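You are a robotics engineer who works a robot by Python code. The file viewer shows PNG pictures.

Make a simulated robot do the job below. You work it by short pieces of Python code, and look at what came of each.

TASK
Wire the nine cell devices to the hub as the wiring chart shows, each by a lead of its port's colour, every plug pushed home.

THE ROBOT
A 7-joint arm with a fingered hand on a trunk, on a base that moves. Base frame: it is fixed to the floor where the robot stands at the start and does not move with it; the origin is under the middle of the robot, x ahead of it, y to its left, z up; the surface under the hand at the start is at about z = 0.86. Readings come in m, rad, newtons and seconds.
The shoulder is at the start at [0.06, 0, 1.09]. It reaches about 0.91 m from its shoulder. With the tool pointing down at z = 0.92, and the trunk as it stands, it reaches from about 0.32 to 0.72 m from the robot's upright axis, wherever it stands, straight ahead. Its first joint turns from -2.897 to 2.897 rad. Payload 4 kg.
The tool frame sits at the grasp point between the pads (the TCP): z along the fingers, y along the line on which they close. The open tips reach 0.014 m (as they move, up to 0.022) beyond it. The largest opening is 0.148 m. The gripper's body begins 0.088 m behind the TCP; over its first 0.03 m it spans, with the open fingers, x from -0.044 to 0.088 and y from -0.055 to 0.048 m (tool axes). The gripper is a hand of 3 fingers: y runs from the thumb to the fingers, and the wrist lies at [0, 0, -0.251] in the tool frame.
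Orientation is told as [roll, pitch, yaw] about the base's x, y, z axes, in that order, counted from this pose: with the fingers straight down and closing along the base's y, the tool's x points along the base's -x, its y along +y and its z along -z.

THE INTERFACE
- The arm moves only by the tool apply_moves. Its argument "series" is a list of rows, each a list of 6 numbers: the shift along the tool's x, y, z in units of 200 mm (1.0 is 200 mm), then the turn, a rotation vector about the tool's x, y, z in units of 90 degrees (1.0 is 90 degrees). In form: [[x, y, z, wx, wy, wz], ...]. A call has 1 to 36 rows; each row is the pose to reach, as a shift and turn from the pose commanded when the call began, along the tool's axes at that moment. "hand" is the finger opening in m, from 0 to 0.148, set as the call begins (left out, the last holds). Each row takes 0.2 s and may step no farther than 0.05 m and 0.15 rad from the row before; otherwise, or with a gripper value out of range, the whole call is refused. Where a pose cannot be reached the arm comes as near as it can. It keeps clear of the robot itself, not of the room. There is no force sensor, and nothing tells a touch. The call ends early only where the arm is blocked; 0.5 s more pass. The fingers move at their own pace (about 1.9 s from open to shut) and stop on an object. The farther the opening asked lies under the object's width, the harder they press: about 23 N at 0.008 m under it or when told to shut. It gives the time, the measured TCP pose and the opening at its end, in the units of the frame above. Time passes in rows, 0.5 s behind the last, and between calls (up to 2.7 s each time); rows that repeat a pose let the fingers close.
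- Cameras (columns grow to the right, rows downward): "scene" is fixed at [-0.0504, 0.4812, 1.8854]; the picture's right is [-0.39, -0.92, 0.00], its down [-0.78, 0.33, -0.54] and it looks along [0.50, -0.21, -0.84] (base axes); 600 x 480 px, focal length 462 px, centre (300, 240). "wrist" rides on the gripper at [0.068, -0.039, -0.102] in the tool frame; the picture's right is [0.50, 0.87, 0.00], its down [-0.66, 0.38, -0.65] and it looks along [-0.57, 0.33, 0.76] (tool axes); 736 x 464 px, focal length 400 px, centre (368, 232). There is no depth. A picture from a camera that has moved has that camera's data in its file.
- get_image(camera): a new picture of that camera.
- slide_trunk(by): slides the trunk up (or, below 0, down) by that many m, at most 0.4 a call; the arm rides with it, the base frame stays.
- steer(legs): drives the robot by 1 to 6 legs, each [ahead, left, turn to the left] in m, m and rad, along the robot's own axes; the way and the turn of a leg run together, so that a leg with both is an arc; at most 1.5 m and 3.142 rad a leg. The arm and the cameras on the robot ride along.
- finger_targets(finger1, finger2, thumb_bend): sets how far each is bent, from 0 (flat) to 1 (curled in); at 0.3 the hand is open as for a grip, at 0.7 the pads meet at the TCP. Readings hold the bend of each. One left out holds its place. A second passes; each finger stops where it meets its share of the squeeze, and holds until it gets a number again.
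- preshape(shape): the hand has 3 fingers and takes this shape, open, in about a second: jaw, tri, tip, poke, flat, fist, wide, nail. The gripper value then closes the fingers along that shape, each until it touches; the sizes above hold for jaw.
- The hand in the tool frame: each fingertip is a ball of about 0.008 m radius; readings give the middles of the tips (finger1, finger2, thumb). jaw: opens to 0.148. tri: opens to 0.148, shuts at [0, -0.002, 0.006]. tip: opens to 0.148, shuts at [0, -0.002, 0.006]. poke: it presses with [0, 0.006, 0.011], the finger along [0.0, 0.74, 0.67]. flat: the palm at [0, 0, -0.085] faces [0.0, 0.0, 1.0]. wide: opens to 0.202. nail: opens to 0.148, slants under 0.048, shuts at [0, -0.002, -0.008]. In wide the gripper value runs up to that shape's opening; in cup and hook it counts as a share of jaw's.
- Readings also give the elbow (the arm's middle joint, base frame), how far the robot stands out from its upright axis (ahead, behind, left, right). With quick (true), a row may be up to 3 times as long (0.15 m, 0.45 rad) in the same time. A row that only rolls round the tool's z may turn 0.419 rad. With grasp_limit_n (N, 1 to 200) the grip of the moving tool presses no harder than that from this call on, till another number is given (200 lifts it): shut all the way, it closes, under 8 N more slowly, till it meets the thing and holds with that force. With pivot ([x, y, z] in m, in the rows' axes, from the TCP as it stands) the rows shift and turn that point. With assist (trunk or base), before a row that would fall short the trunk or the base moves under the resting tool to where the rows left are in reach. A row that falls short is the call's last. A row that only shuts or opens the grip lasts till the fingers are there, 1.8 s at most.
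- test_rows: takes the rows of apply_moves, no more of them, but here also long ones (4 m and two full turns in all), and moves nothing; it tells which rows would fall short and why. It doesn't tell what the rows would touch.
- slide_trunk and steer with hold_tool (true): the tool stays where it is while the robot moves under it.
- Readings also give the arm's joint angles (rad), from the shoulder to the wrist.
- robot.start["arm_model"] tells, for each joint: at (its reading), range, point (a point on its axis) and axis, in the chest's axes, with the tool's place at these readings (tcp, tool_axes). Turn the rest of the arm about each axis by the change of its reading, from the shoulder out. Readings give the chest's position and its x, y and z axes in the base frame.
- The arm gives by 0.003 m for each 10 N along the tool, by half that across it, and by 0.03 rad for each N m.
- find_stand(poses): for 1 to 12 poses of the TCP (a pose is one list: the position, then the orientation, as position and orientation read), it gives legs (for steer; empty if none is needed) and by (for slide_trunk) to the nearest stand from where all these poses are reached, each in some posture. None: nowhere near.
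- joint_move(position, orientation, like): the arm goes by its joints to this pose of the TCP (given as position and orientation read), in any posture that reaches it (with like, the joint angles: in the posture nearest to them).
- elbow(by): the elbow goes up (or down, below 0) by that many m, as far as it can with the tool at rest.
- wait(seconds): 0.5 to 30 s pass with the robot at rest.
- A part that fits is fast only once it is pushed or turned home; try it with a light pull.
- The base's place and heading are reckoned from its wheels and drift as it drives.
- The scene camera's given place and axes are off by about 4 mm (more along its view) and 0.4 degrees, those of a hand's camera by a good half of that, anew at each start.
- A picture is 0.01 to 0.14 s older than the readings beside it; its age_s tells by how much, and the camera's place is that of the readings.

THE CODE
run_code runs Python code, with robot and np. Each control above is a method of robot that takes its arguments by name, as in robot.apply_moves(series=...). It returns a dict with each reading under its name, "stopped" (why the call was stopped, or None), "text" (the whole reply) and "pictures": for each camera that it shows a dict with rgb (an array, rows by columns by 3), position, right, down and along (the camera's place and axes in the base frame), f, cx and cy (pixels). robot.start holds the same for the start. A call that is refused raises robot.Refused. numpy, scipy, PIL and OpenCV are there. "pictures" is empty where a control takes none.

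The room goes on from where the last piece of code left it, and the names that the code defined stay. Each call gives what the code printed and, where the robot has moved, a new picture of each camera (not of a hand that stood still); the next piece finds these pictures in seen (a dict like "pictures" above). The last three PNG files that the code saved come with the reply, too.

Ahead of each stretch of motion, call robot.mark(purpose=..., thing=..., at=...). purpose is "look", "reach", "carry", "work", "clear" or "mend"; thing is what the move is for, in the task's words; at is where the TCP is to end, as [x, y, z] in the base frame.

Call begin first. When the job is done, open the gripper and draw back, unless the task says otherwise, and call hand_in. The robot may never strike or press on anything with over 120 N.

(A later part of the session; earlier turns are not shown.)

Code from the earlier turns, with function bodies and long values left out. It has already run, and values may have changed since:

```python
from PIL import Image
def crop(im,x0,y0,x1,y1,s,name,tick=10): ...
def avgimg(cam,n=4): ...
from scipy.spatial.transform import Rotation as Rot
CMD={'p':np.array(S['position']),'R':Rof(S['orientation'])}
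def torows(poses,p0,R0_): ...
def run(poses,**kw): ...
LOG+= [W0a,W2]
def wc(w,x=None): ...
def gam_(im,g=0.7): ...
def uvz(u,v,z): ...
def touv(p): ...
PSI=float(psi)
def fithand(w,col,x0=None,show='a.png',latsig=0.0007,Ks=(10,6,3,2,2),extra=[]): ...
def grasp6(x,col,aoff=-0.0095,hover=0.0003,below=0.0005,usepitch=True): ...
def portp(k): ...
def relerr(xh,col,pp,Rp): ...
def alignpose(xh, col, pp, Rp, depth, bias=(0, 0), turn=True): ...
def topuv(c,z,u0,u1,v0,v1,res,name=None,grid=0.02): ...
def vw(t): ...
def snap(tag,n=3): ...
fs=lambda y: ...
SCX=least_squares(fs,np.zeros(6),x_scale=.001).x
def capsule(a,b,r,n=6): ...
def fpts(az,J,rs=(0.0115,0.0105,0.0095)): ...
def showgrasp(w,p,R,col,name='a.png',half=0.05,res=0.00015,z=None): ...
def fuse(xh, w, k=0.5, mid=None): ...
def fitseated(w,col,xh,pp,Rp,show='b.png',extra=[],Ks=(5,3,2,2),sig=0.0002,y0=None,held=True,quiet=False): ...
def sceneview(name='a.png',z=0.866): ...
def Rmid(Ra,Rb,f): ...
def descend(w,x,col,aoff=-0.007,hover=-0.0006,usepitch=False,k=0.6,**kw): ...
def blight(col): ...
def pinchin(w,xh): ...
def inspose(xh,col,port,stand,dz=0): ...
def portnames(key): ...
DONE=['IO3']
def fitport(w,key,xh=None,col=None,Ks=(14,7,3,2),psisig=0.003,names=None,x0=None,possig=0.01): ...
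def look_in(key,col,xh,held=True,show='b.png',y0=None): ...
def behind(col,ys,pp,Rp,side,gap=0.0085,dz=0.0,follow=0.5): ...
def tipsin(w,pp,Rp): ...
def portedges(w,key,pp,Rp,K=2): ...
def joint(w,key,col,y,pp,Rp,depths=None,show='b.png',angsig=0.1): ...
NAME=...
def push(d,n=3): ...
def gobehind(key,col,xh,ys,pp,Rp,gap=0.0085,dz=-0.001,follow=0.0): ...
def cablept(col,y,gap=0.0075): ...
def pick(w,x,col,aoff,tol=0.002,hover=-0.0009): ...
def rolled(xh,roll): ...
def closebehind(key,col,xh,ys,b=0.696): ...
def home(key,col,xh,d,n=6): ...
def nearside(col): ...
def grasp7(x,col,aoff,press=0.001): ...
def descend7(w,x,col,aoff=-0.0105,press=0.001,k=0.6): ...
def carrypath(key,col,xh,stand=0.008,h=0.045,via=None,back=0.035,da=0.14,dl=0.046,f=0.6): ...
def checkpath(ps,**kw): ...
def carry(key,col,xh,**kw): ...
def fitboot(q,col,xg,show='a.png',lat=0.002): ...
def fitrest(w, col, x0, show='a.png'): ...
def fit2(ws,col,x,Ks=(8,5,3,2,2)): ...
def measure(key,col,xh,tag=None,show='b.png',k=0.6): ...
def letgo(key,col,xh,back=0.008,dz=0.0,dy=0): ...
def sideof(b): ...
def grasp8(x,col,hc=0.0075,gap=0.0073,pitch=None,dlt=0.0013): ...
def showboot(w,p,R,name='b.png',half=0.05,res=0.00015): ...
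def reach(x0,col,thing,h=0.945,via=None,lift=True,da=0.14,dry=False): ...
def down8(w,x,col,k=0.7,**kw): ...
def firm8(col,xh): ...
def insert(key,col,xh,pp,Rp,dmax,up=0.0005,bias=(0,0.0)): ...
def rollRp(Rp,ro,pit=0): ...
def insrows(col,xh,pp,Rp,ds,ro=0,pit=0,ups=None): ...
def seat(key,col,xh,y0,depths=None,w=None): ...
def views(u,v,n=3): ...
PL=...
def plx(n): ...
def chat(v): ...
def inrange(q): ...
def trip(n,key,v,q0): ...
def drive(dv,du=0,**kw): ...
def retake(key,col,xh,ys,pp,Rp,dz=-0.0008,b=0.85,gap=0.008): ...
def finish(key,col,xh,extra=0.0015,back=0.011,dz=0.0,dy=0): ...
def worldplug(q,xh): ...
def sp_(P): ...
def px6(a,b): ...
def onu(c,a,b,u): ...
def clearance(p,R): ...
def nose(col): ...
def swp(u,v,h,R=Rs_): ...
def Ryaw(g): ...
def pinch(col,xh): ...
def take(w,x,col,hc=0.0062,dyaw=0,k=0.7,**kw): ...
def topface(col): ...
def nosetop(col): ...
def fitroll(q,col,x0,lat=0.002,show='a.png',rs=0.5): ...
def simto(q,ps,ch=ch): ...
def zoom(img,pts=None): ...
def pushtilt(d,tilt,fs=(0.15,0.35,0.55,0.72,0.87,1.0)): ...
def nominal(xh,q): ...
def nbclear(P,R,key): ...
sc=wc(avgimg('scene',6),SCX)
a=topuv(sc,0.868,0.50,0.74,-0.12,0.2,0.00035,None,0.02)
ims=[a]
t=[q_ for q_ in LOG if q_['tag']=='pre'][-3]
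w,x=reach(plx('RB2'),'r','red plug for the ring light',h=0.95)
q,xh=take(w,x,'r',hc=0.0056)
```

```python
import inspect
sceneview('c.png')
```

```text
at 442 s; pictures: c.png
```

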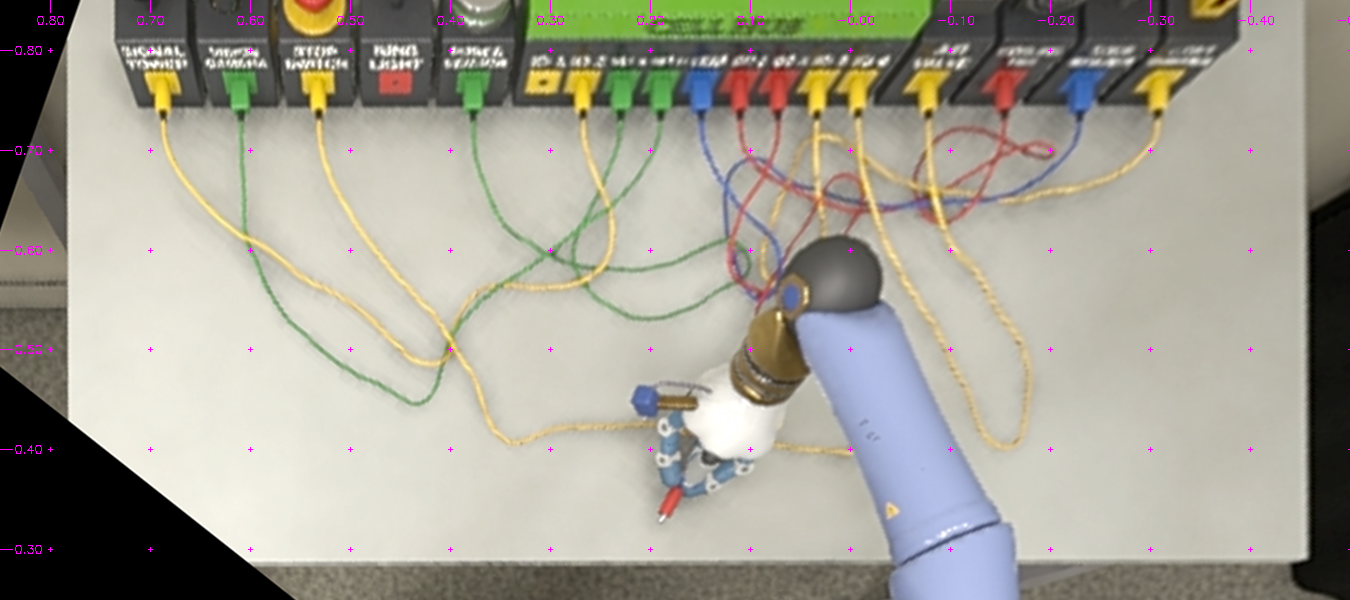

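```python
print(q,xh,PL)
ps,P=carrypath('RL','r',nominal(xh,q),stand=0.008,back=0.03,via=[(uvz(0.42,0.27,0.94),0.3),(uvz(0.54,0.38,0.95),0.68),(uvz(0.63,0.445,0.935),0.92)],dl=0.04)
for p,R in ps: print(np.round(touv(p),3) if True else p, round(p[2],3), np.round(np.degrees(Rot.from_matrix(ps[0][1].T@R).magnitude())))
print(checkpath(ps))
```

```text
{'position': array([0.3198, 0.3273, 0.9827]), 'right': array([ 0.8965,  0.3141, -0.3125]), 'down': array([ 0.434 , -0.7647,  0.4763]), 'along': array([-0.0893, -0.5626, -0.8218]), 'f': 400.5, 'cx': 368.0, 'cy': 232.0, 'age_s': 0.035, 'rgb': array([[[126, 113,  96],
        [119, 106,  89],
        [114, 101,  85],
        ...,
        [200, 191, 174],
        [200, 191, 173],
        [199, 190, 172]],

       [[130, 117, 100],
        [123, 110,  92],
        [118, 106,  88],
        ...,
        [200, 190, 172],
        [199, 190, 172],
        [200, 191, 173]],

       [[133, 120, 101],
        [129, 117,  98],
        [123, 111,  92],
        ...,
        [200, 191, 172],
        [199, 190, 172],
        [200, 191, 172]],

       ...,

       [[113, 102,  84],
        [113, 101,  83],
        [112, 100,  83],
        ...,
        [136, 128, 117],
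        [140, 131, 119],
        [139, 129, 117]],

       [[113, 101,  83],
        [113, 102,  84],
        [113, 101,  83],
        ...,
        [136, 128, 117],
        [138, 130, 119],
        [136, 128, 116]],

       [[112, 101,  84],
        [112, 101,  83],
        [111, 100,  82],
        ...,
        [136, 128, 116],
        [136, 128, 116],
        [136, 128, 116]]], shape=(464, 736, 3), dtype=uint8), 'tp': array([0.3077, 0.2615, 0.876 ]), 'tR': array([[ 0.2135,  0.9121, -0.3499],
       [ 0.9769, -0.2016,  0.0707],
       [-0.006 , -0.3569, -0.9341]]), 'tag': 'firm', 'cp': array([0.3076, 0.2595, 0.8755]), 'cR': array([[ 0.2167,  0.9112, -0.3503],
       [ 0.9762, -0.2022,  0.0777],
       [ 0.    , -0.3588, -0.9334]]), 'r': {'stopped': None, 'text': 't: 442.0\nposition: [0.3077, 0.2615, 0.876]\norientation: [-0.365, -0.006, -1.786]\nwidth: 0.0367\nshape: fingers\nbend: [0.72, 0.72, 1.0]\nfingertips: [[0.0079, -0.0004, 0.001], [-0.0076, -0.0009, 0.0007], [-0.0003, 0.0264, -0.0419]]\njoint angles: [1.19, 1.374, 1.464, 1.819, 2.004, -1.674, -2.321]\nelbow: [0.1104, 0.0874, 1.1517]\ntrunk travel left (down, up): [-0.525, 0.065]\nrobot x, y, heading: [-0.107, 0.3775, 0.002]\nstands out: [0.563, 0.333, 0.34, 0.37]\nchest position: [-0.1071, 0.3816, 1.09]\nchest axes: [[1.0, 0.0051, -0.0001], [-0.0051, 1.0, 0.0], [0.0001, 0.0, 1.0]]', 't': 442.0, 'position': [0.3077, 0.2615, 0.876], 'orientation': [-0.365, -0.006, -1.786], 'width': 0.0367, 'shape': 'fingers', 'bend': [0.72, 0.72, 1.0], 'fingertips': [[0.0079, -0.0004, 0.001], [-0.0076, -0.0009, 0.0007], [-0.0003, 0.0264, -0.0419]], 'joint angles': [1.19, 1.374, 1.464, 1.819, 2.004, -1.674, -2.321], 'elbow': [0.1104, 0.0874, 1.1517], 'trunk travel left (down, up)': [-0.525, 0.065], 'robot x, y, heading': [-0.107, 0.3775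, 0.002], 'stands out': [0.563, 0.333, 0.34, 0.37], 'chest position': [-0.1071, 0.3816, 1.09], 'chest axes': [[1.0, 0.0051, -0.0001], [-0.0051, 1.0, 0.0], [0.0001, 0.0, 1.0]]}} [ 0.0013 -0.0187  0.0109 -0.0103  0.1551 -0.0003] {'YC1': (0.362, 0.072, 91), 'YC2': (0.326, 0.072, 91), 'YB1': (0.434, -0.035, -98), 'YB2': (0.393, -0.037, -90), 'RB1': (0.38, 0.217, 147), 'RB2': (0.349, 0.1765, 152), 'YD1': (0.522, 0.293, -66), 'YD2': (0.503, 0.281, -52), 'GA1': (0.69, 0.449, 85), 'GA2': (0.657, 0.465, 80), 'GB1': (0.357, 0.283, -114), 'GB2': (0.322, 0.279, -127)}
[0.365 0.17  0.889] 0.889 0.0
[0.365 0.171 0.904] 0.904 5.0
[0.372 0.183 0.917] 0.917 13.0
[0.382 0.204 0.926] 0.926 21.0
[0.396 0.23  0.933] 0.933 29.0
[0.41  0.255 0.938] 0.938 37.0
[0.423 0.275 0.941] 0.941 45.0
[0.437 0.291 0.943] 0.943 53.0
[0.452 0.307 0.945] 0.945 61.0
[0.469 0.322 0.947] 0.947 69.0
[0.486 0.337 0.948] 0.948 77.0
[0.504 0.352 0.949] 0.949 85.0
[0.522 0.366 0.95 ] 0.95 93.0
[0.541 0.381 0.95 ] 0.95 101.0
[0.559 0.396 0.949] 0.949 109.0
[0.577 0.411 0.947] 0.947 117.0
[0.597 0.425 0.943] 0.943 125.0
[0.618 0.439 0.938] 0.938 133.0
[0.642 0.451 0.93 ] 0.93 141.0
[0.664 0.456 0.919] 0.919 147.0
[0.682 0.457 0.91 ] 0.91 148.0
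[0.691 0.456 0.906] 0.906 149.0
rows 22 min clearance 32.2 every row is in reach
True
at 442 s; pictures: scene, wrist
```

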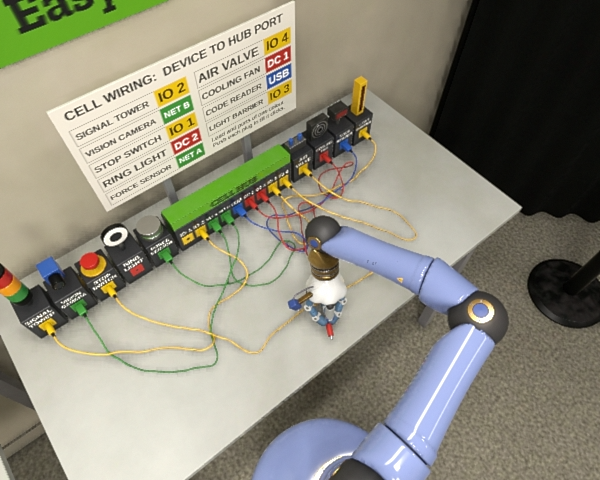

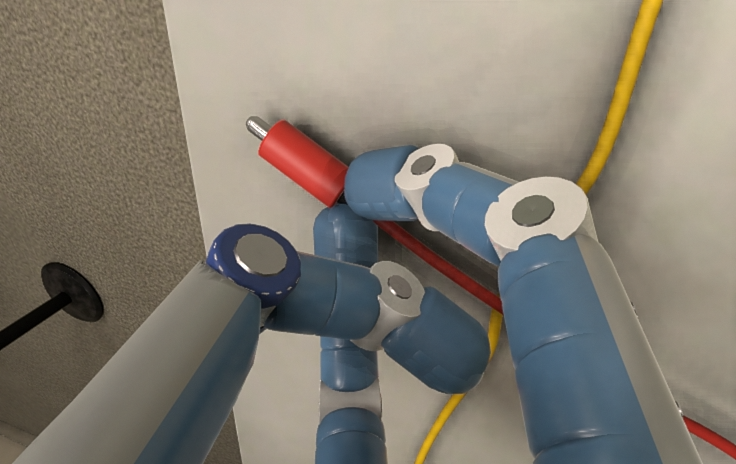

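```python
xn=nominal(xh,q);psRL,PRL=ps,P
robot.mark(purpose='carry',thing='red plug to '+NAME['RL'],at=list(map(float,P)))
run(psRL[:15]);sceneview('c.png');
```

```text
t 445.4 p [0.4345 0.5284 0.9518] err mm [-0.8  0.1  2.7] rot [ 0.003  0.002 -0.005] q [ 0.72  0.9   1.28  1.86  2.23 -0.82 -0.08] chest [-0.1068, 0.3799, 1.0929] bend [0.72, 0.72, 1.0] tips [[0.0069, 0.0004, 0.001], [-0.0072, -0.0005, 0.0007], [-0.0003, 0.0264, -0.0419]]
at 445 s; pictures: scene, wrist, c.png
```

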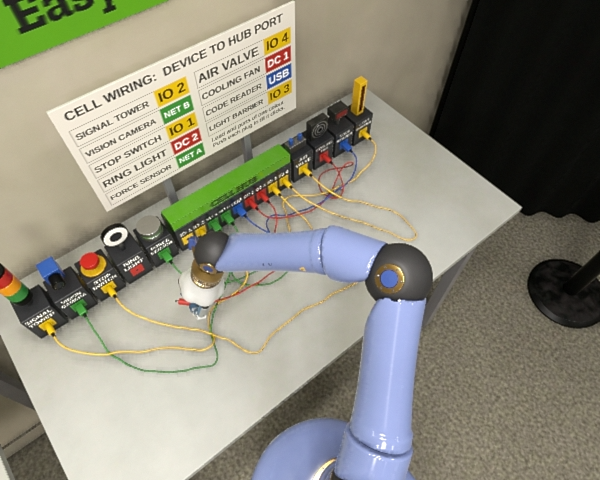

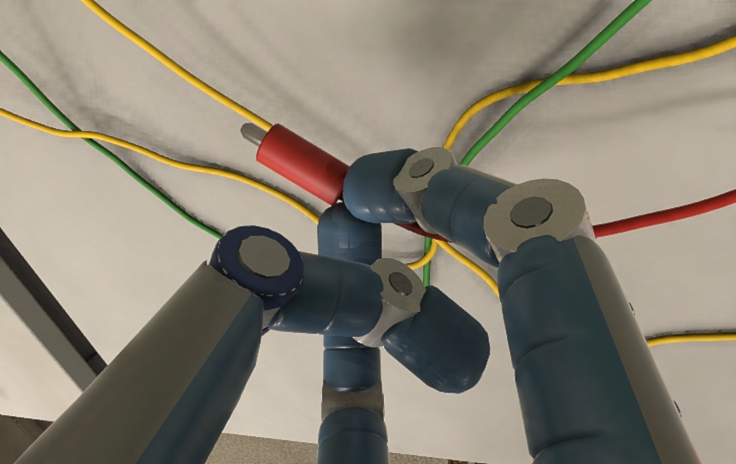

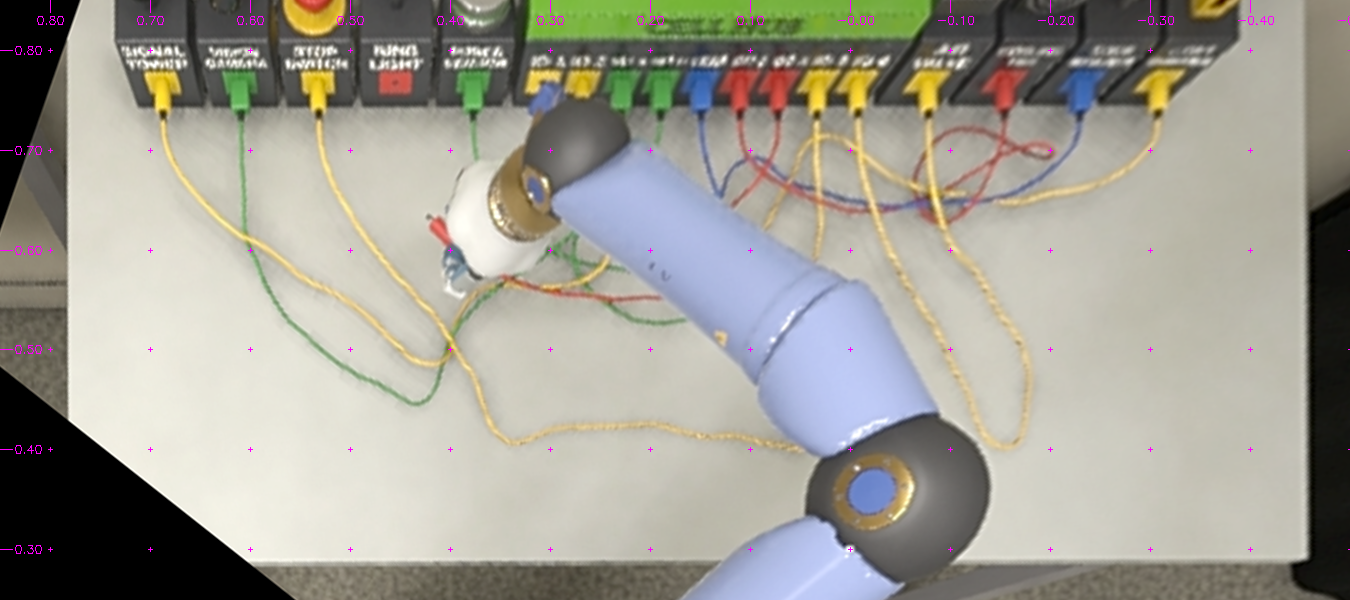

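```python
run(psRL[15:]);w,xh,pp,Rp=measure('RL','r',xn);sceneview('c.png');
```

```text
t 447.4 p [0.5501 0.6219 0.9066] err mm [2.7 0.5 0.4] rot [-0.003 -0.    -0.004] q [ 0.09  1.    0.85  1.34  2.13 -0.87  0.72] chest [-0.1067, 0.3802, 1.0929] bend [0.72, 0.72, 1.0] tips [[0.0069, 0.0004, 0.001], [-0.0072, -0.0005, 0.0007], [-0.0003, 0.0264, -0.0419]]
hand: centre(G) mm [23.4  1.8 -3. ] ypr [ 5.1 13.2 -0. ] pinch in plug mm [-21.9   0.4   7.5] half gap 7.0 tip(G) [45.3  3.8  2.1] [(109, 0.99), (27, 0.89), 0]
port RL shift uvz mm [-0.5 -1.1  1. ] rot [-0.      0.0001 -0.0002] {'RL': (90, 1.0)}
tip from socket (in, left, up) mm [-6.19  4.21  0.97] ypr [5.4 2.7 0.9]
at 447 s; pictures: scene, wrist, b.png, c.png
```

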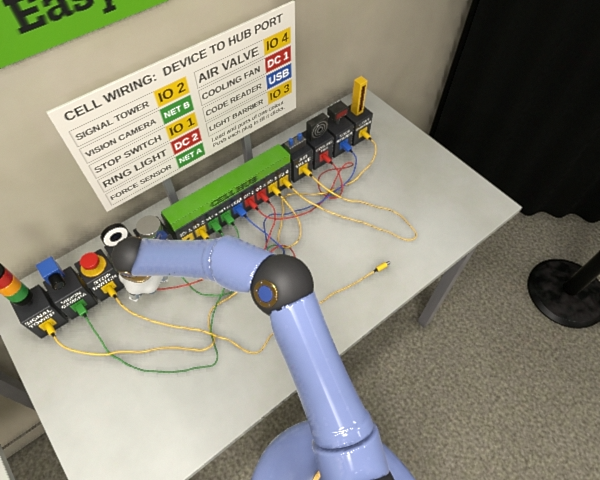

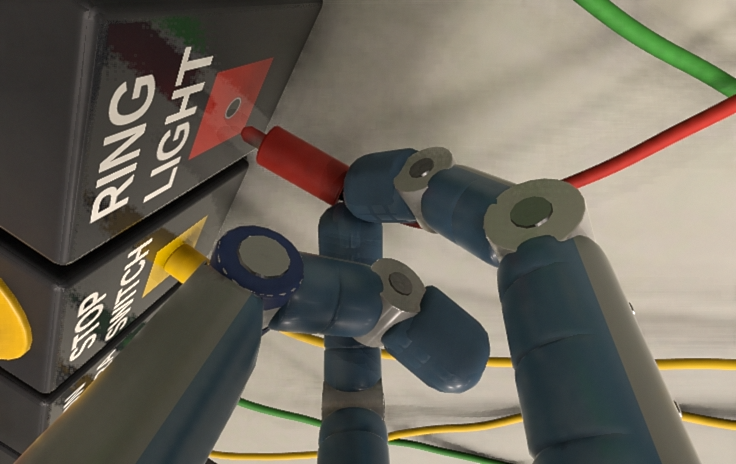

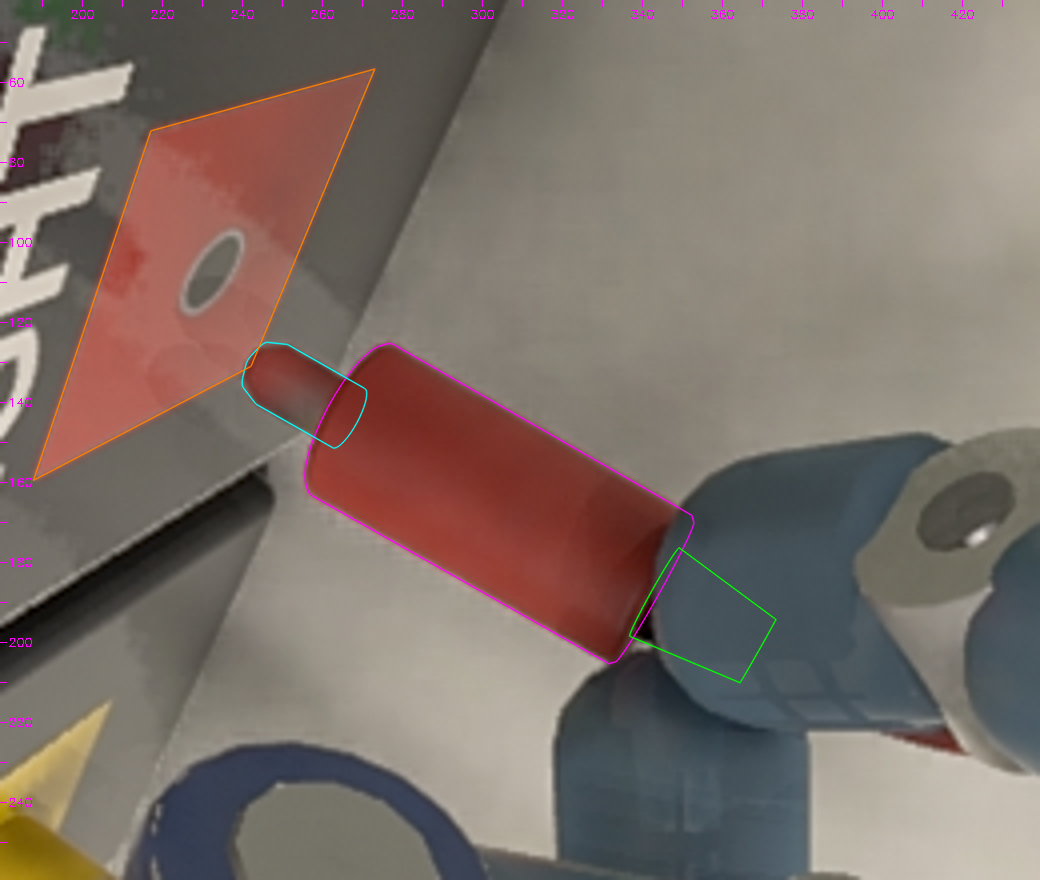

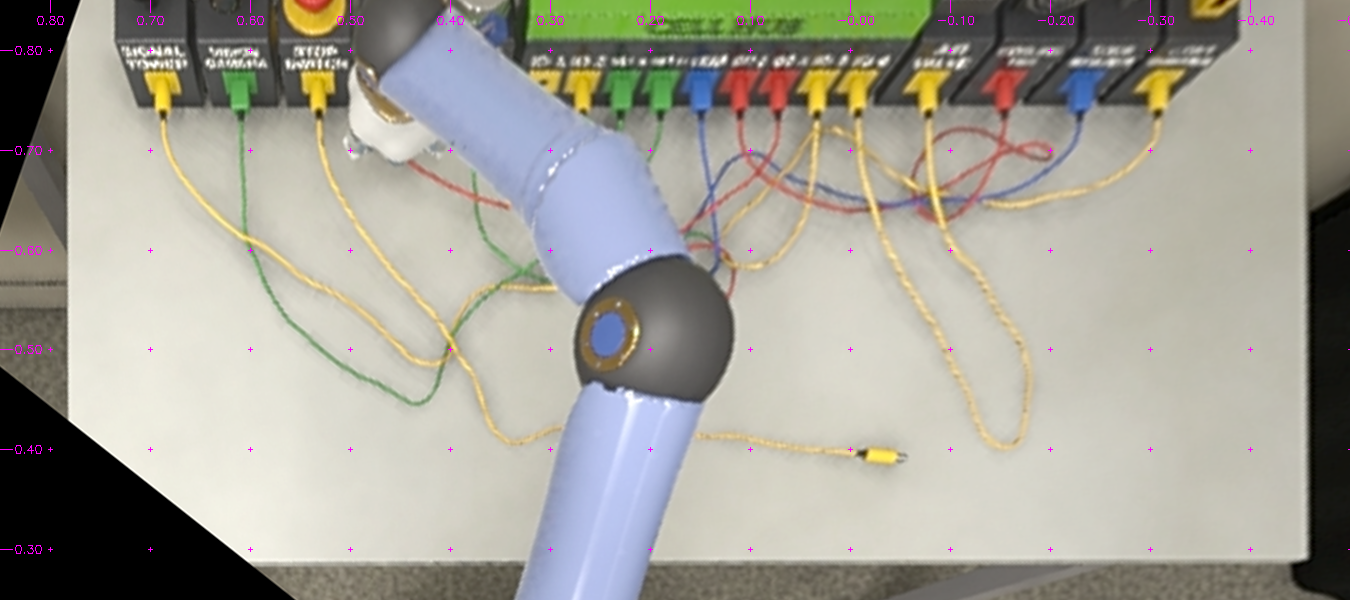

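```python
insert('RL','r',xh,pp,Rp,0.0095,up=0.0)
w,ys,pp,Rp=seat('RL','r',xh,[(0.003,0.0),(0.006,0.05),(0.0088,0)]);print('cable',(cablept('r',ys)*1e3).round(1))
```

```text
clearance {'f1': 35.6, 'f2': 32.9, 'th': 14.5, 'cam': 39.4, 'palm': 37.9}
rows 7 min clearance 14.5 every row is in reach
t 449.3 p [0.5614 0.6255 0.9069] err mm [-1.2 -0.3 -0.4] rot [-0.     0.002 -0.004] q [ 0.01  1.06  0.83  1.18  2.16 -0.99  0.74] chest [-0.1076, 0.3812, 1.0924] bend [0.72, 0.72, 1.0] tips [[0.0075, 0.0016, 0.0018], [-0.0077, 0.0025, 0.001], [0.0003, 0.0281, -0.0399]]
port RL shift uvz mm [-0.3 -0.1  0.1] rot [-0.  0. -0.] {'RL': (57, 1.0)}
seated: depth mm 3.4 of 8.8 off [0. 0.] ypr [-0.9  3.   0. ] pinch in plug [-20.7   0.2   7.9] [(99, 0.99), (21, 0.67), 0]
joint: depth 3.43 off [0.04 0.01] ypr [-0.9  3.2  0. ] port shift [-0.1 -0.1  0.2] cost 7.1 [99, 20, 0] {'RL': 88}
tips [[-40.4, -6.7, 5.5], [-40.1, 8.6, 5.8]]
cable [-40.4   0.7  -2.3]
at 449 s; pictures: scene, wrist, b.png
```

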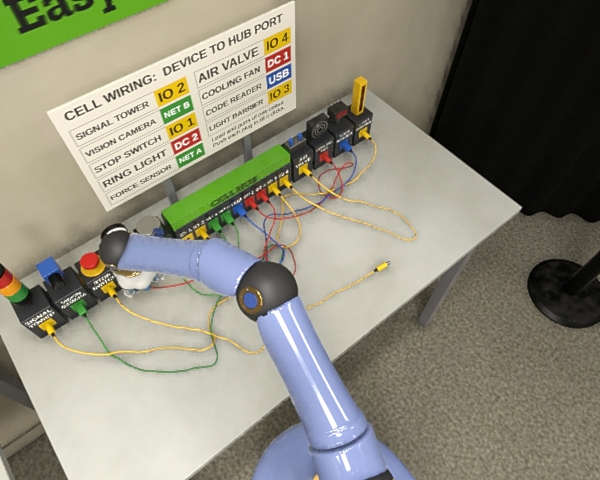

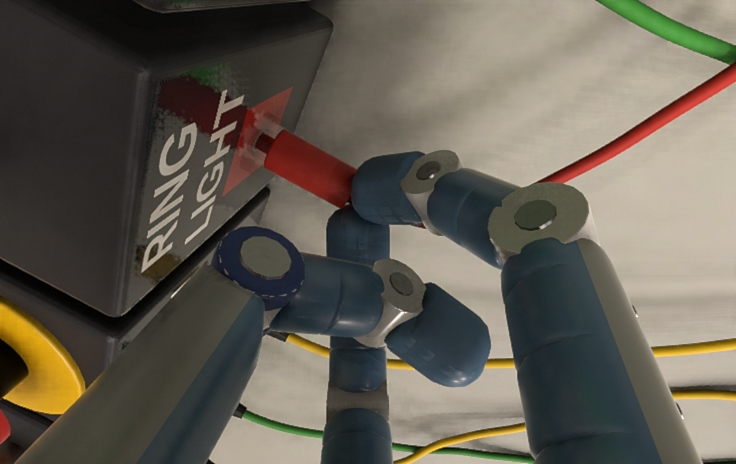

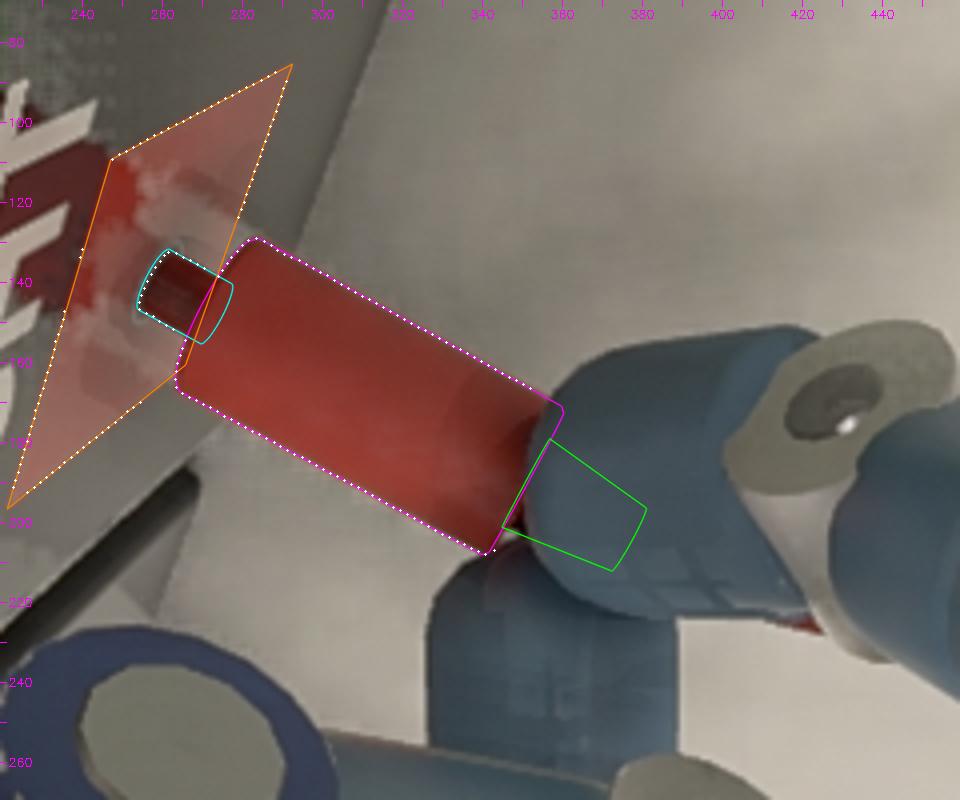

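```python
w,ys,pp,Rp=home('RL','r',xh,[0.0088,-0.0007,0.002],5)
```

```text
t 450.6 p [0.5689 0.6257 0.9109] err mm [-2.4 -1.7  1.5] rot [ 0.002  0.005 -0.004] q [-0.    1.08  0.84  1.12  2.17 -1.02  0.71] chest [-0.1077, 0.3812, 1.0924] bend [0.71, 0.71, 1.0] tips [[0.0079, 0.0045, 0.0022], [-0.0056, 0.0051, 0.0021], [0.0002, 0.0278, -0.0389]]
port RL shift uvz mm [-1.  -0.1  1. ] rot [-0.      0.0001 -0.0002] {'RL': (75, 0.96)}
seated: depth mm 8.4 of 8.8 off [0. 0.] ypr [0.  1.5 0. ] pinch in plug [-20.6  -0.5   7.9] [(85, 1.0), 0, 0]
joint: depth 8.42 off [0.   0.01] ypr [-0.1  1.7  0. ] port shift [-0.  -0.1  0.1] cost 7.2 [85, 0, 0] {'RL': 109}
tips [[-35.3, -7.2, 7.0], [-34.7, 6.3, 6.7]]
cable [-35.5   0.1  -1.1]
at 451 s; pictures: scene, wrist, b.png
```

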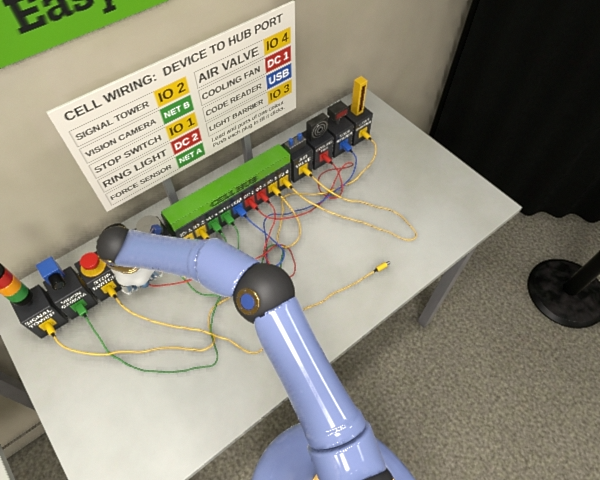

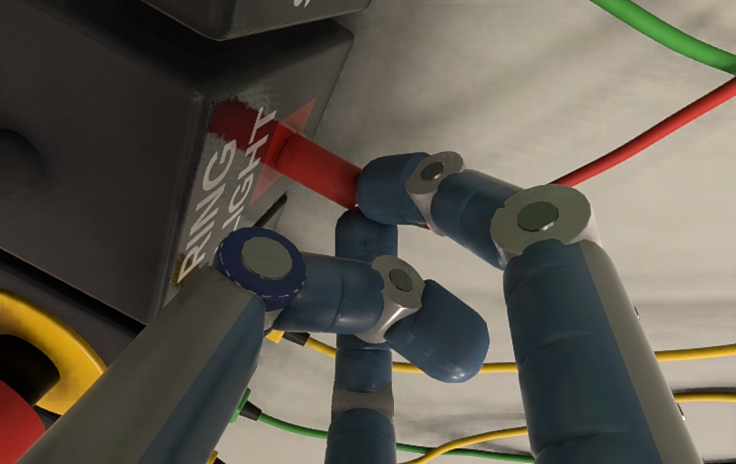

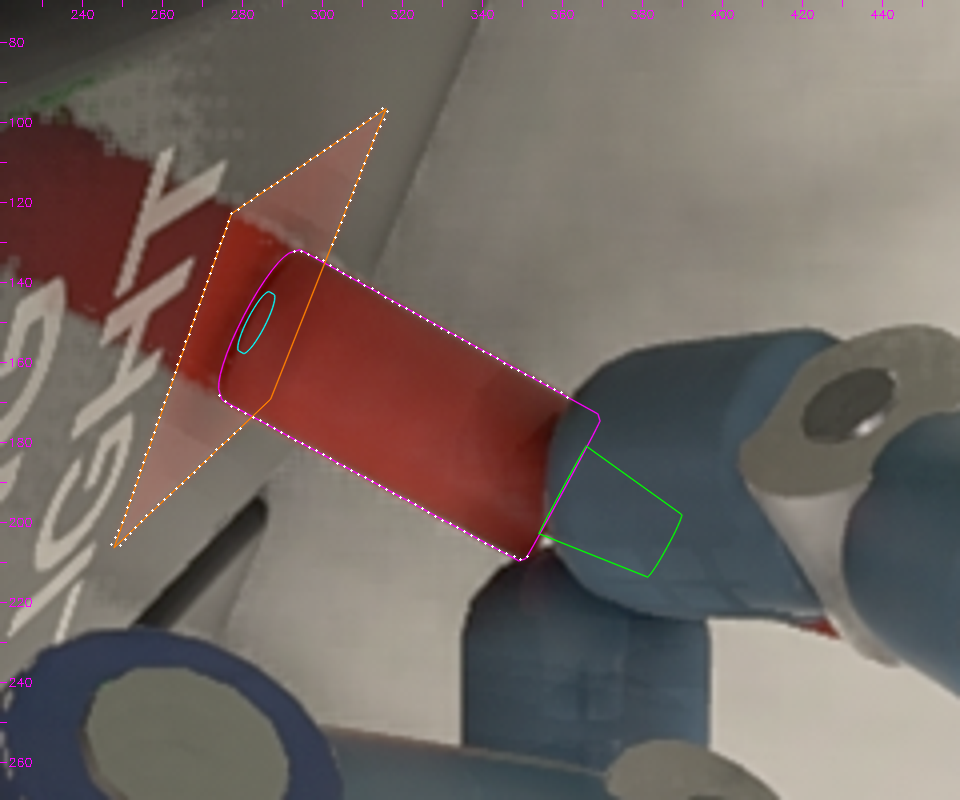

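```python
print(type(LOG),len(LOG));tags=[(i,l['tag']) for i,l in enumerate(LOG)]
print([t for t in tags if t[1][:2] in('CF','DC','RL')])
from PIL import Image
def crop(l,c=(290,155),h=55,s=5):
    return np.array(Image.fromarray(l['rgb'][c[1]-h:c[1]+h,c[0]-h:c[0]+h].astype(np.uint8)).resize((2*h*s,2*h*s),Image.BICUBIC))
idx=[]
for k in('CFin','DC1in','DC2in','RLin'):
    ii=[i for i,t in tags if t==k];idx.append(ii[-2] if k!='RLin' else ii[-1])
ims=[crop(LOG[i]) for i in idx]
Image.fromarray(np.vstack([np.hstack(ims[:2]),np.hstack(ims[2:])])).save('a.png');print(idx)
```

```text
<class 'list'> 226
[(101, 'CF'), (102, 'CFin'), (118, 'CF'), (119, 'CFin'), (120, 'CFin'), (121, 'CFin'), (126, 'DC1'), (127, 'DC1in'), (128, 'DC1in'), (129, 'DC1in'), (130, 'DC1in'), (157, 'DC2'), (158, 'DC2in'), (159, 'DC2in'), (160, 'DC2in'), (223, 'RL'), (224, 'RLin'), (225, 'RLin')]
[120, 129, 159, 225]
at 451 s; pictures: a.png
```

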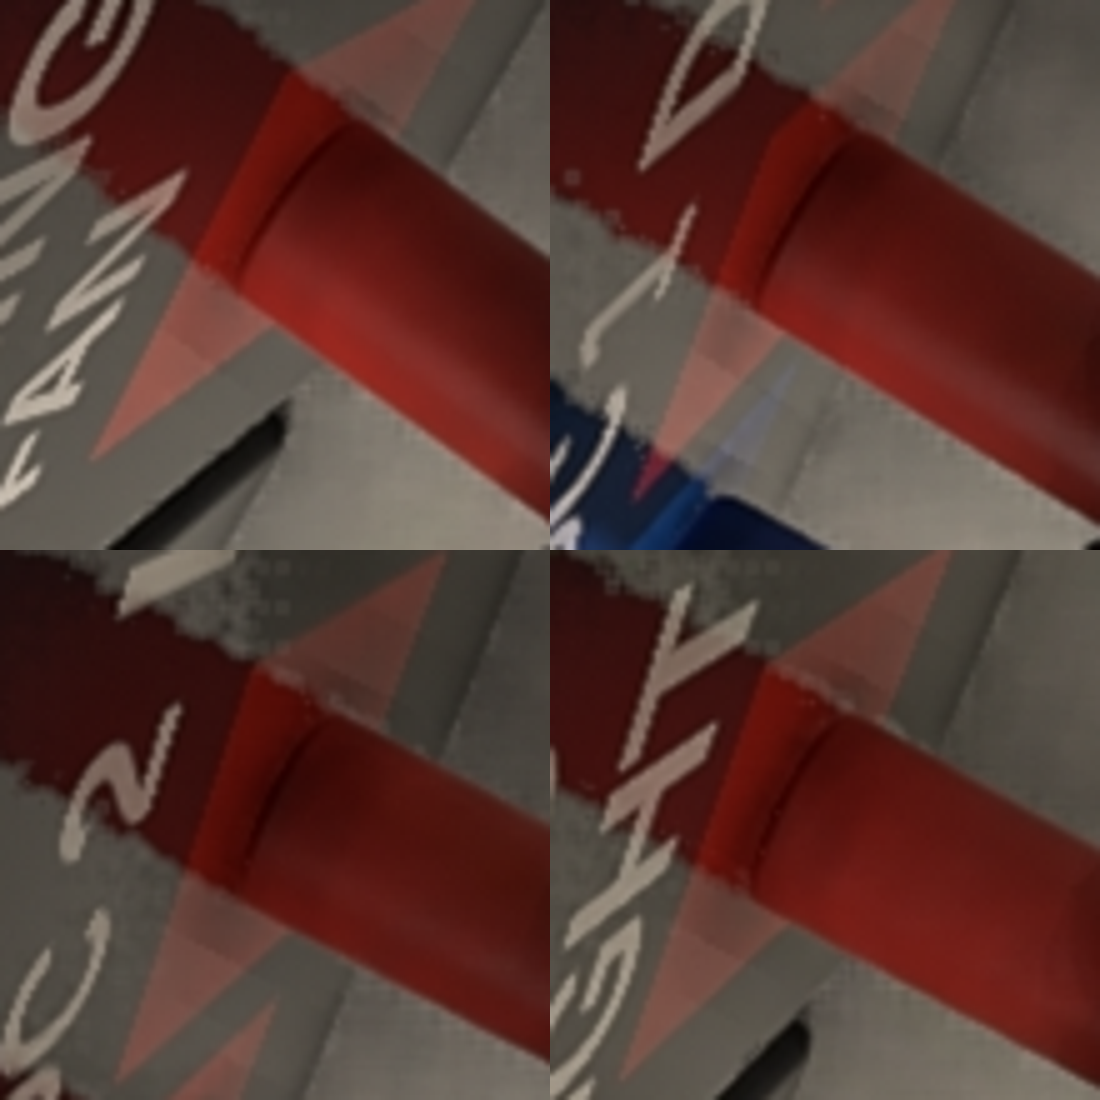

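```python
w,ys,pp,Rp=home('RL','r',xh,[0.002,0.0002,-0.0002],2)
Image.fromarray(np.hstack([crop(LOG[225]),crop(LOG[-1])])).save('a.png')
```

```text
t 451.2 p [0.5701 0.6286 0.9089] err mm [-3.1  0.4 -0.3] rot [ 0.002  0.005 -0.004] q [-0.01  1.08  0.83  1.12  2.17 -1.02  0.7 ] chest [-0.1078, 0.3811, 1.0924] bend [0.71, 0.71, 1.0] tips [[0.0079, 0.0045, 0.0022], [-0.0056, 0.0051, 0.0021], [0.0002, 0.0278, -0.0389]]
port RL shift uvz mm [-0.7 -1.   1.4] rot [-0.      0.0002 -0.0003] {'RL': (75, 0.97)}
seated: depth mm 9.1 of 8.8 off [0. 0.] ypr [-1.3  3.   0. ] pinch in plug [-20.2  -0.9   8.5] [(85, 0.98), 0, 0]
joint: depth 9.10 off [0.02 0.01] ypr [-1.   2.5  0. ] port shift [ 0.   0.1 -0.1] cost 10.5 [85, 0, 0] {'RL': 109}
Traceback (most recent call last):
  File "code137", line 4, in home
    w,ys,pp,Rp_=seat(key,col,xh,[(nl-0.004,0.0),(nl,0.0)]);print('cable',(cablept(col,ys)*1e3).round(1));return w,ys,pp,Rp_
                ~~~~^^^^^^^^^^^^^^^^^^^^^^^^^^^^^^^^^^^^^^
  File "code185", line 12, in seat
    z=joint(w,key,col,y,pp,Rp,depths);pp=pp+z[6:9];print('tips',tipsin(w,pp,Rp).tolist());return w,z[:6],pp,Rp
  File "code97", line 29, in joint
    if show: overlay(w,ct,col,pose(z),list(E)+list(EP.values()),show,[proj(ct,(box(0,1e-5,.03,.03)+[0,OFF[k]-OFF[key],0])@Rp.T+pp+z[6:9]) for k in EP],ctr=(340,170),hw=(120,100))
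             ~~~~~~~^^^^^^^^^^^^^^^^^^^^^^^^^^^^^^^^^^^^^^^^^^^^^^^^^^^^^^^^^^^^^^^^^^^^^^^^^^^^^^^^^^^^^^^^^^^^^^^^^^^^^^^^^^^^^^^^^^^^^^^^^^^^^^^^^^^^^^^^^^^^^^^^^^^^^^^^^^^^^^
  File "code43", line 45, in overlay
    im=crop(gam_(w['rgb']),x0,y0,x0+2*hw[0],y0+2*hw[1],s,None)
TypeError: crop() takes from 1 to 4 positional arguments but 7 were given
at 451 s; pictures: scene, wrist
```

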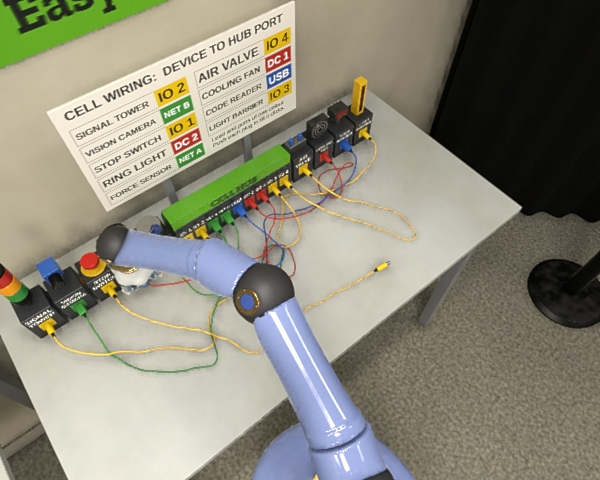

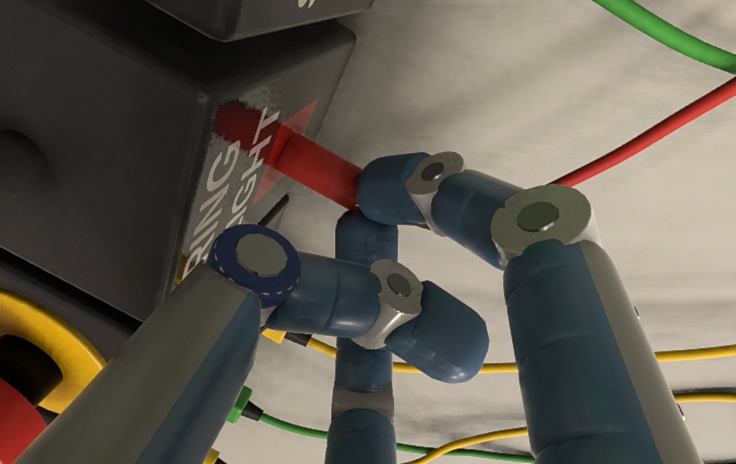

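```python
seamcrop=crop
import linecache
found=[k for k,v in linecache.cache.items() if k.startswith('code') and len(v)>2 and any(l.startswith('def crop') for l in v[2])]
print(found)
for k in found:
    L=linecache.cache[k][2]
    for i,l in enumerate(L):
        if l.startswith('def crop'):
            j=i+1
            while j<len(L) and L[j].startswith(' '): j+=1
            print(k);print(''.join(L[i:j]))
```

```text
['code1', 'code3', 'code305']
code1
code3
code305
at 451 s; pictures: none, as the robot has not moved
```

```python
L=linecache.cache['code3'][2];i=[k for k,l in enumerate(L) if l.startswith('def crop')][0];j=i+1
while j<len(L) and L[j].startswith(' '): j+=1
exec(''.join(L[i:j]))
Image.fromarray(np.hstack([seamcrop(LOG[225]),seamcrop(LOG[-1])])).save('a.png')
w,ys,pp,Rp=finish('RL','r',xh,extra=0,back=0.009,dz=-0.001)
sceneview('c.png');
```

```text
t 451.8 p [0.5647 0.6264 0.9088] err mm [0.2 0.6 0.7] rot [ 0.001 -0.001 -0.004] q [ 0.    1.06  0.83  1.17  2.16 -1.    0.74] chest [-0.1075, 0.3815, 1.0927] bend [0.72, 0.72, 1.0] tips [[0.0073, 0.0007, 0.0014], [-0.007, 0.0014, 0.0008], [0.0002, 0.0278, -0.0389]]
t 452.9 p [0.5643 0.6268 0.9088] err mm [-0.2  1.   0.7] rot [ 0.003 -0.    -0.004] q [ 0.    1.06  0.83  1.17  2.16 -1.    0.73] chest [-0.1077, 0.3815, 1.0927] bend [0.65, 0.65, 1.0] tips [[0.0151, 0.008, 0.0061], [-0.0166, 0.0076, 0.0068], [-0.0004, 0.0286, -0.0412]]
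port RL shift uvz mm [-1.1 -0.5 -0. ] rot [ 0.      0.0001 -0.    ] {'RL': (49, 0.98)}
seated: depth mm 8.8 of 8.8 off [0. 0.] ypr [-0.2  0.6  0. ] pinch in plug [-27.    2.2   1.1] [(94, 1.0), 0, (31, 0.87)]
joint: depth 8.81 off [0.05 0.03] ypr [-0.2  0.8  0. ] port shift [-0.   0.   0.1] cost 5.9 [94, 0, 31] {'RL': 68}
tips [[-42.5, -13.3, 1.1], [-39.1, 18.2, 0.1]]
at 453 s; pictures: scene, wrist, a.png, b.png, c.png
```

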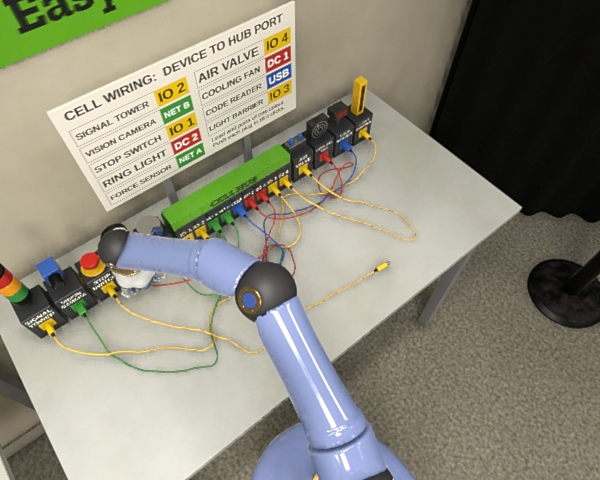

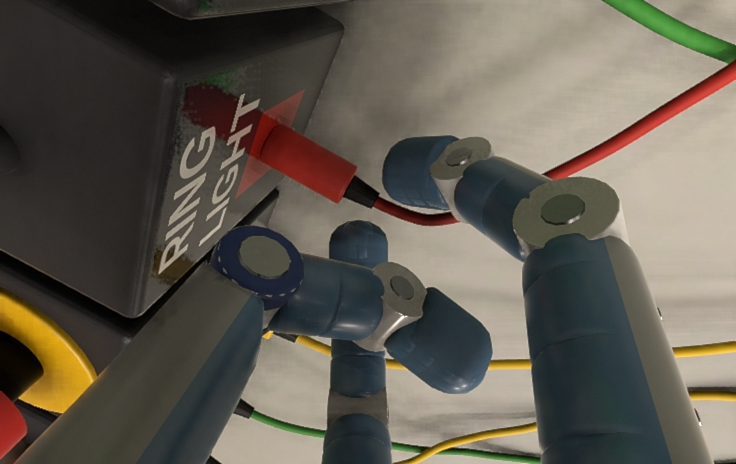

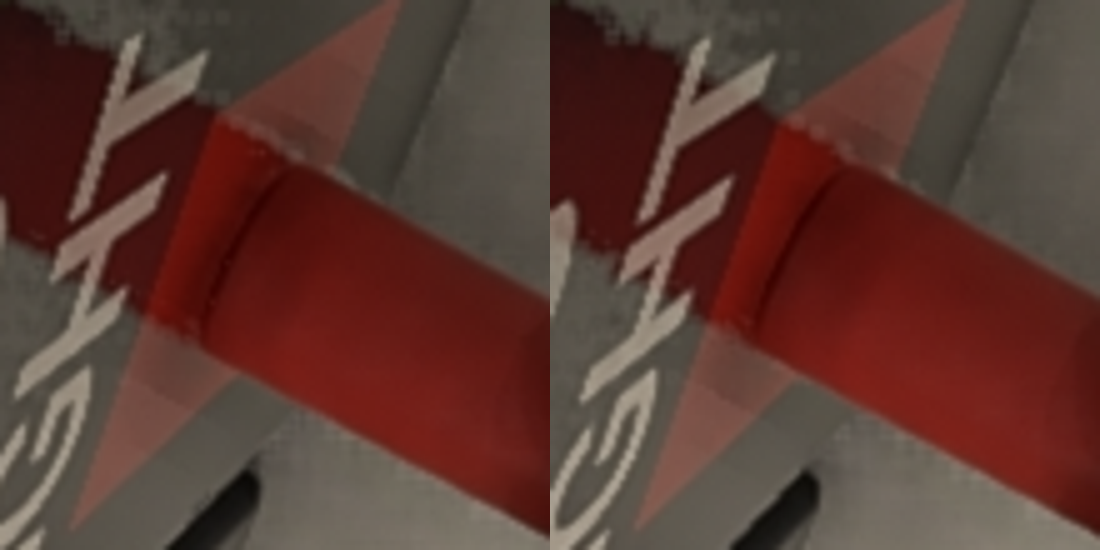

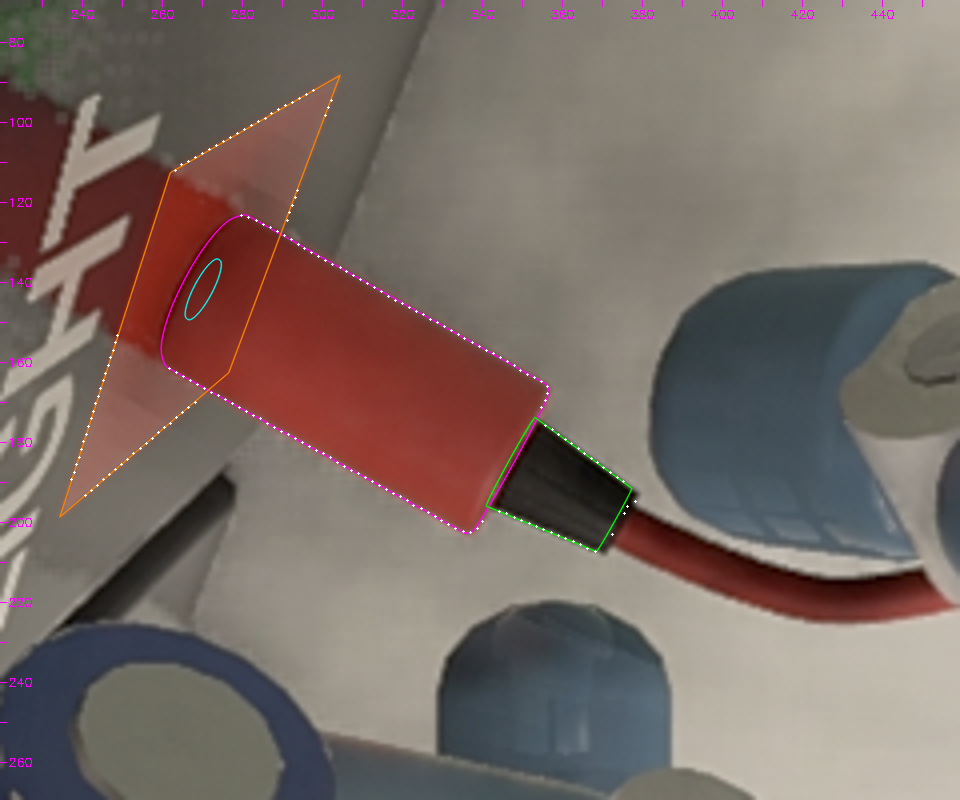

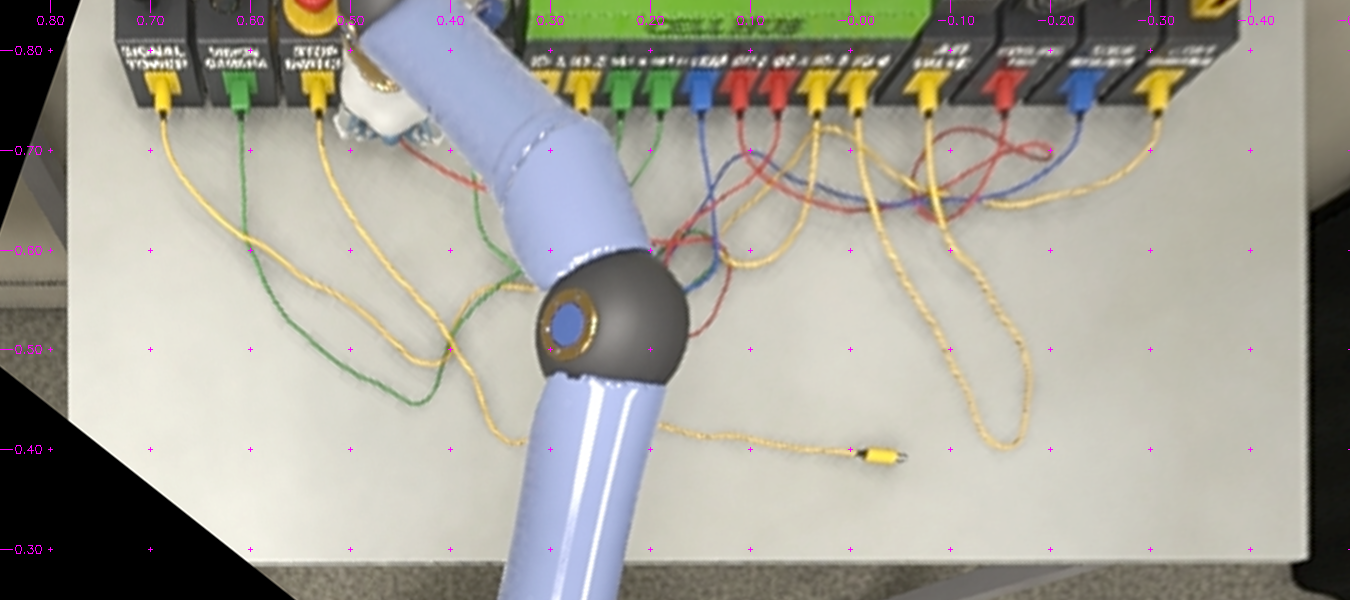

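```python
print(type(DONE));
(DONE.append('RL') if isinstance(DONE,list) else DONE.add('RL'))
PL['YB2']=(0.393,-0.031,-96)
_,ps=reach(plx('YB2'),'y','yellow plug of the stop switch lead',h=0.955,dry=True)
for p,R in ps: print(np.round(touv(p),3),np.round(np.degrees(Rot.from_matrix(ps[0][1].T@R).magnitude())))
print(robot.test_rows(series=torows(ps[:36],CMD['p'],CMD['R']))['text'])
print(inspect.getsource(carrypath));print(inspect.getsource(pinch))
```

```text
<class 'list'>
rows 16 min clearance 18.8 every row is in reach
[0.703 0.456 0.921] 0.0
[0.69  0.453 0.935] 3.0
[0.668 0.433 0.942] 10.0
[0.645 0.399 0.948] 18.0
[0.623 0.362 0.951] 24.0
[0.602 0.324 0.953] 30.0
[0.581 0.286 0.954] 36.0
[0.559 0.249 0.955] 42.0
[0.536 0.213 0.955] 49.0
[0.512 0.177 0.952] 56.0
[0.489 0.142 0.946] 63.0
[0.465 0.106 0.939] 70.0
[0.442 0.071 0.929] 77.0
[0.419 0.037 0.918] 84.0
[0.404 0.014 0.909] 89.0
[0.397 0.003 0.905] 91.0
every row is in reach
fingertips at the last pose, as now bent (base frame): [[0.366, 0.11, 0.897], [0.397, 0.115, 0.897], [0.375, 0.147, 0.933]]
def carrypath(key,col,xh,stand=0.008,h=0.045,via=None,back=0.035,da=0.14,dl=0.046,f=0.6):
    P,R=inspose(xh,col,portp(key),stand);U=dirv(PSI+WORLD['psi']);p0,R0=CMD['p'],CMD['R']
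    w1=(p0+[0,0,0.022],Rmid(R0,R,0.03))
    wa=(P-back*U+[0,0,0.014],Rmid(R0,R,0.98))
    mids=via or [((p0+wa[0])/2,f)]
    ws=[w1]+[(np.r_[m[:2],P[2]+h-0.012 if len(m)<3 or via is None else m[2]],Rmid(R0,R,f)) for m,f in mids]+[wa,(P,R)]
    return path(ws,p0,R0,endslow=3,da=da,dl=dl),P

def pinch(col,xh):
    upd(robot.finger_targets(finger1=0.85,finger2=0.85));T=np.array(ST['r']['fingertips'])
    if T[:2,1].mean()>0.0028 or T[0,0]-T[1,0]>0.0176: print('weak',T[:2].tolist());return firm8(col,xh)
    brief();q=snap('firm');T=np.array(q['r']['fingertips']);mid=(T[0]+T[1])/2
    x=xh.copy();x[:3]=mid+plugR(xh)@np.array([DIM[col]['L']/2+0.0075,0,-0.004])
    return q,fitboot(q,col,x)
at 453 s; pictures: scene, wrist
```

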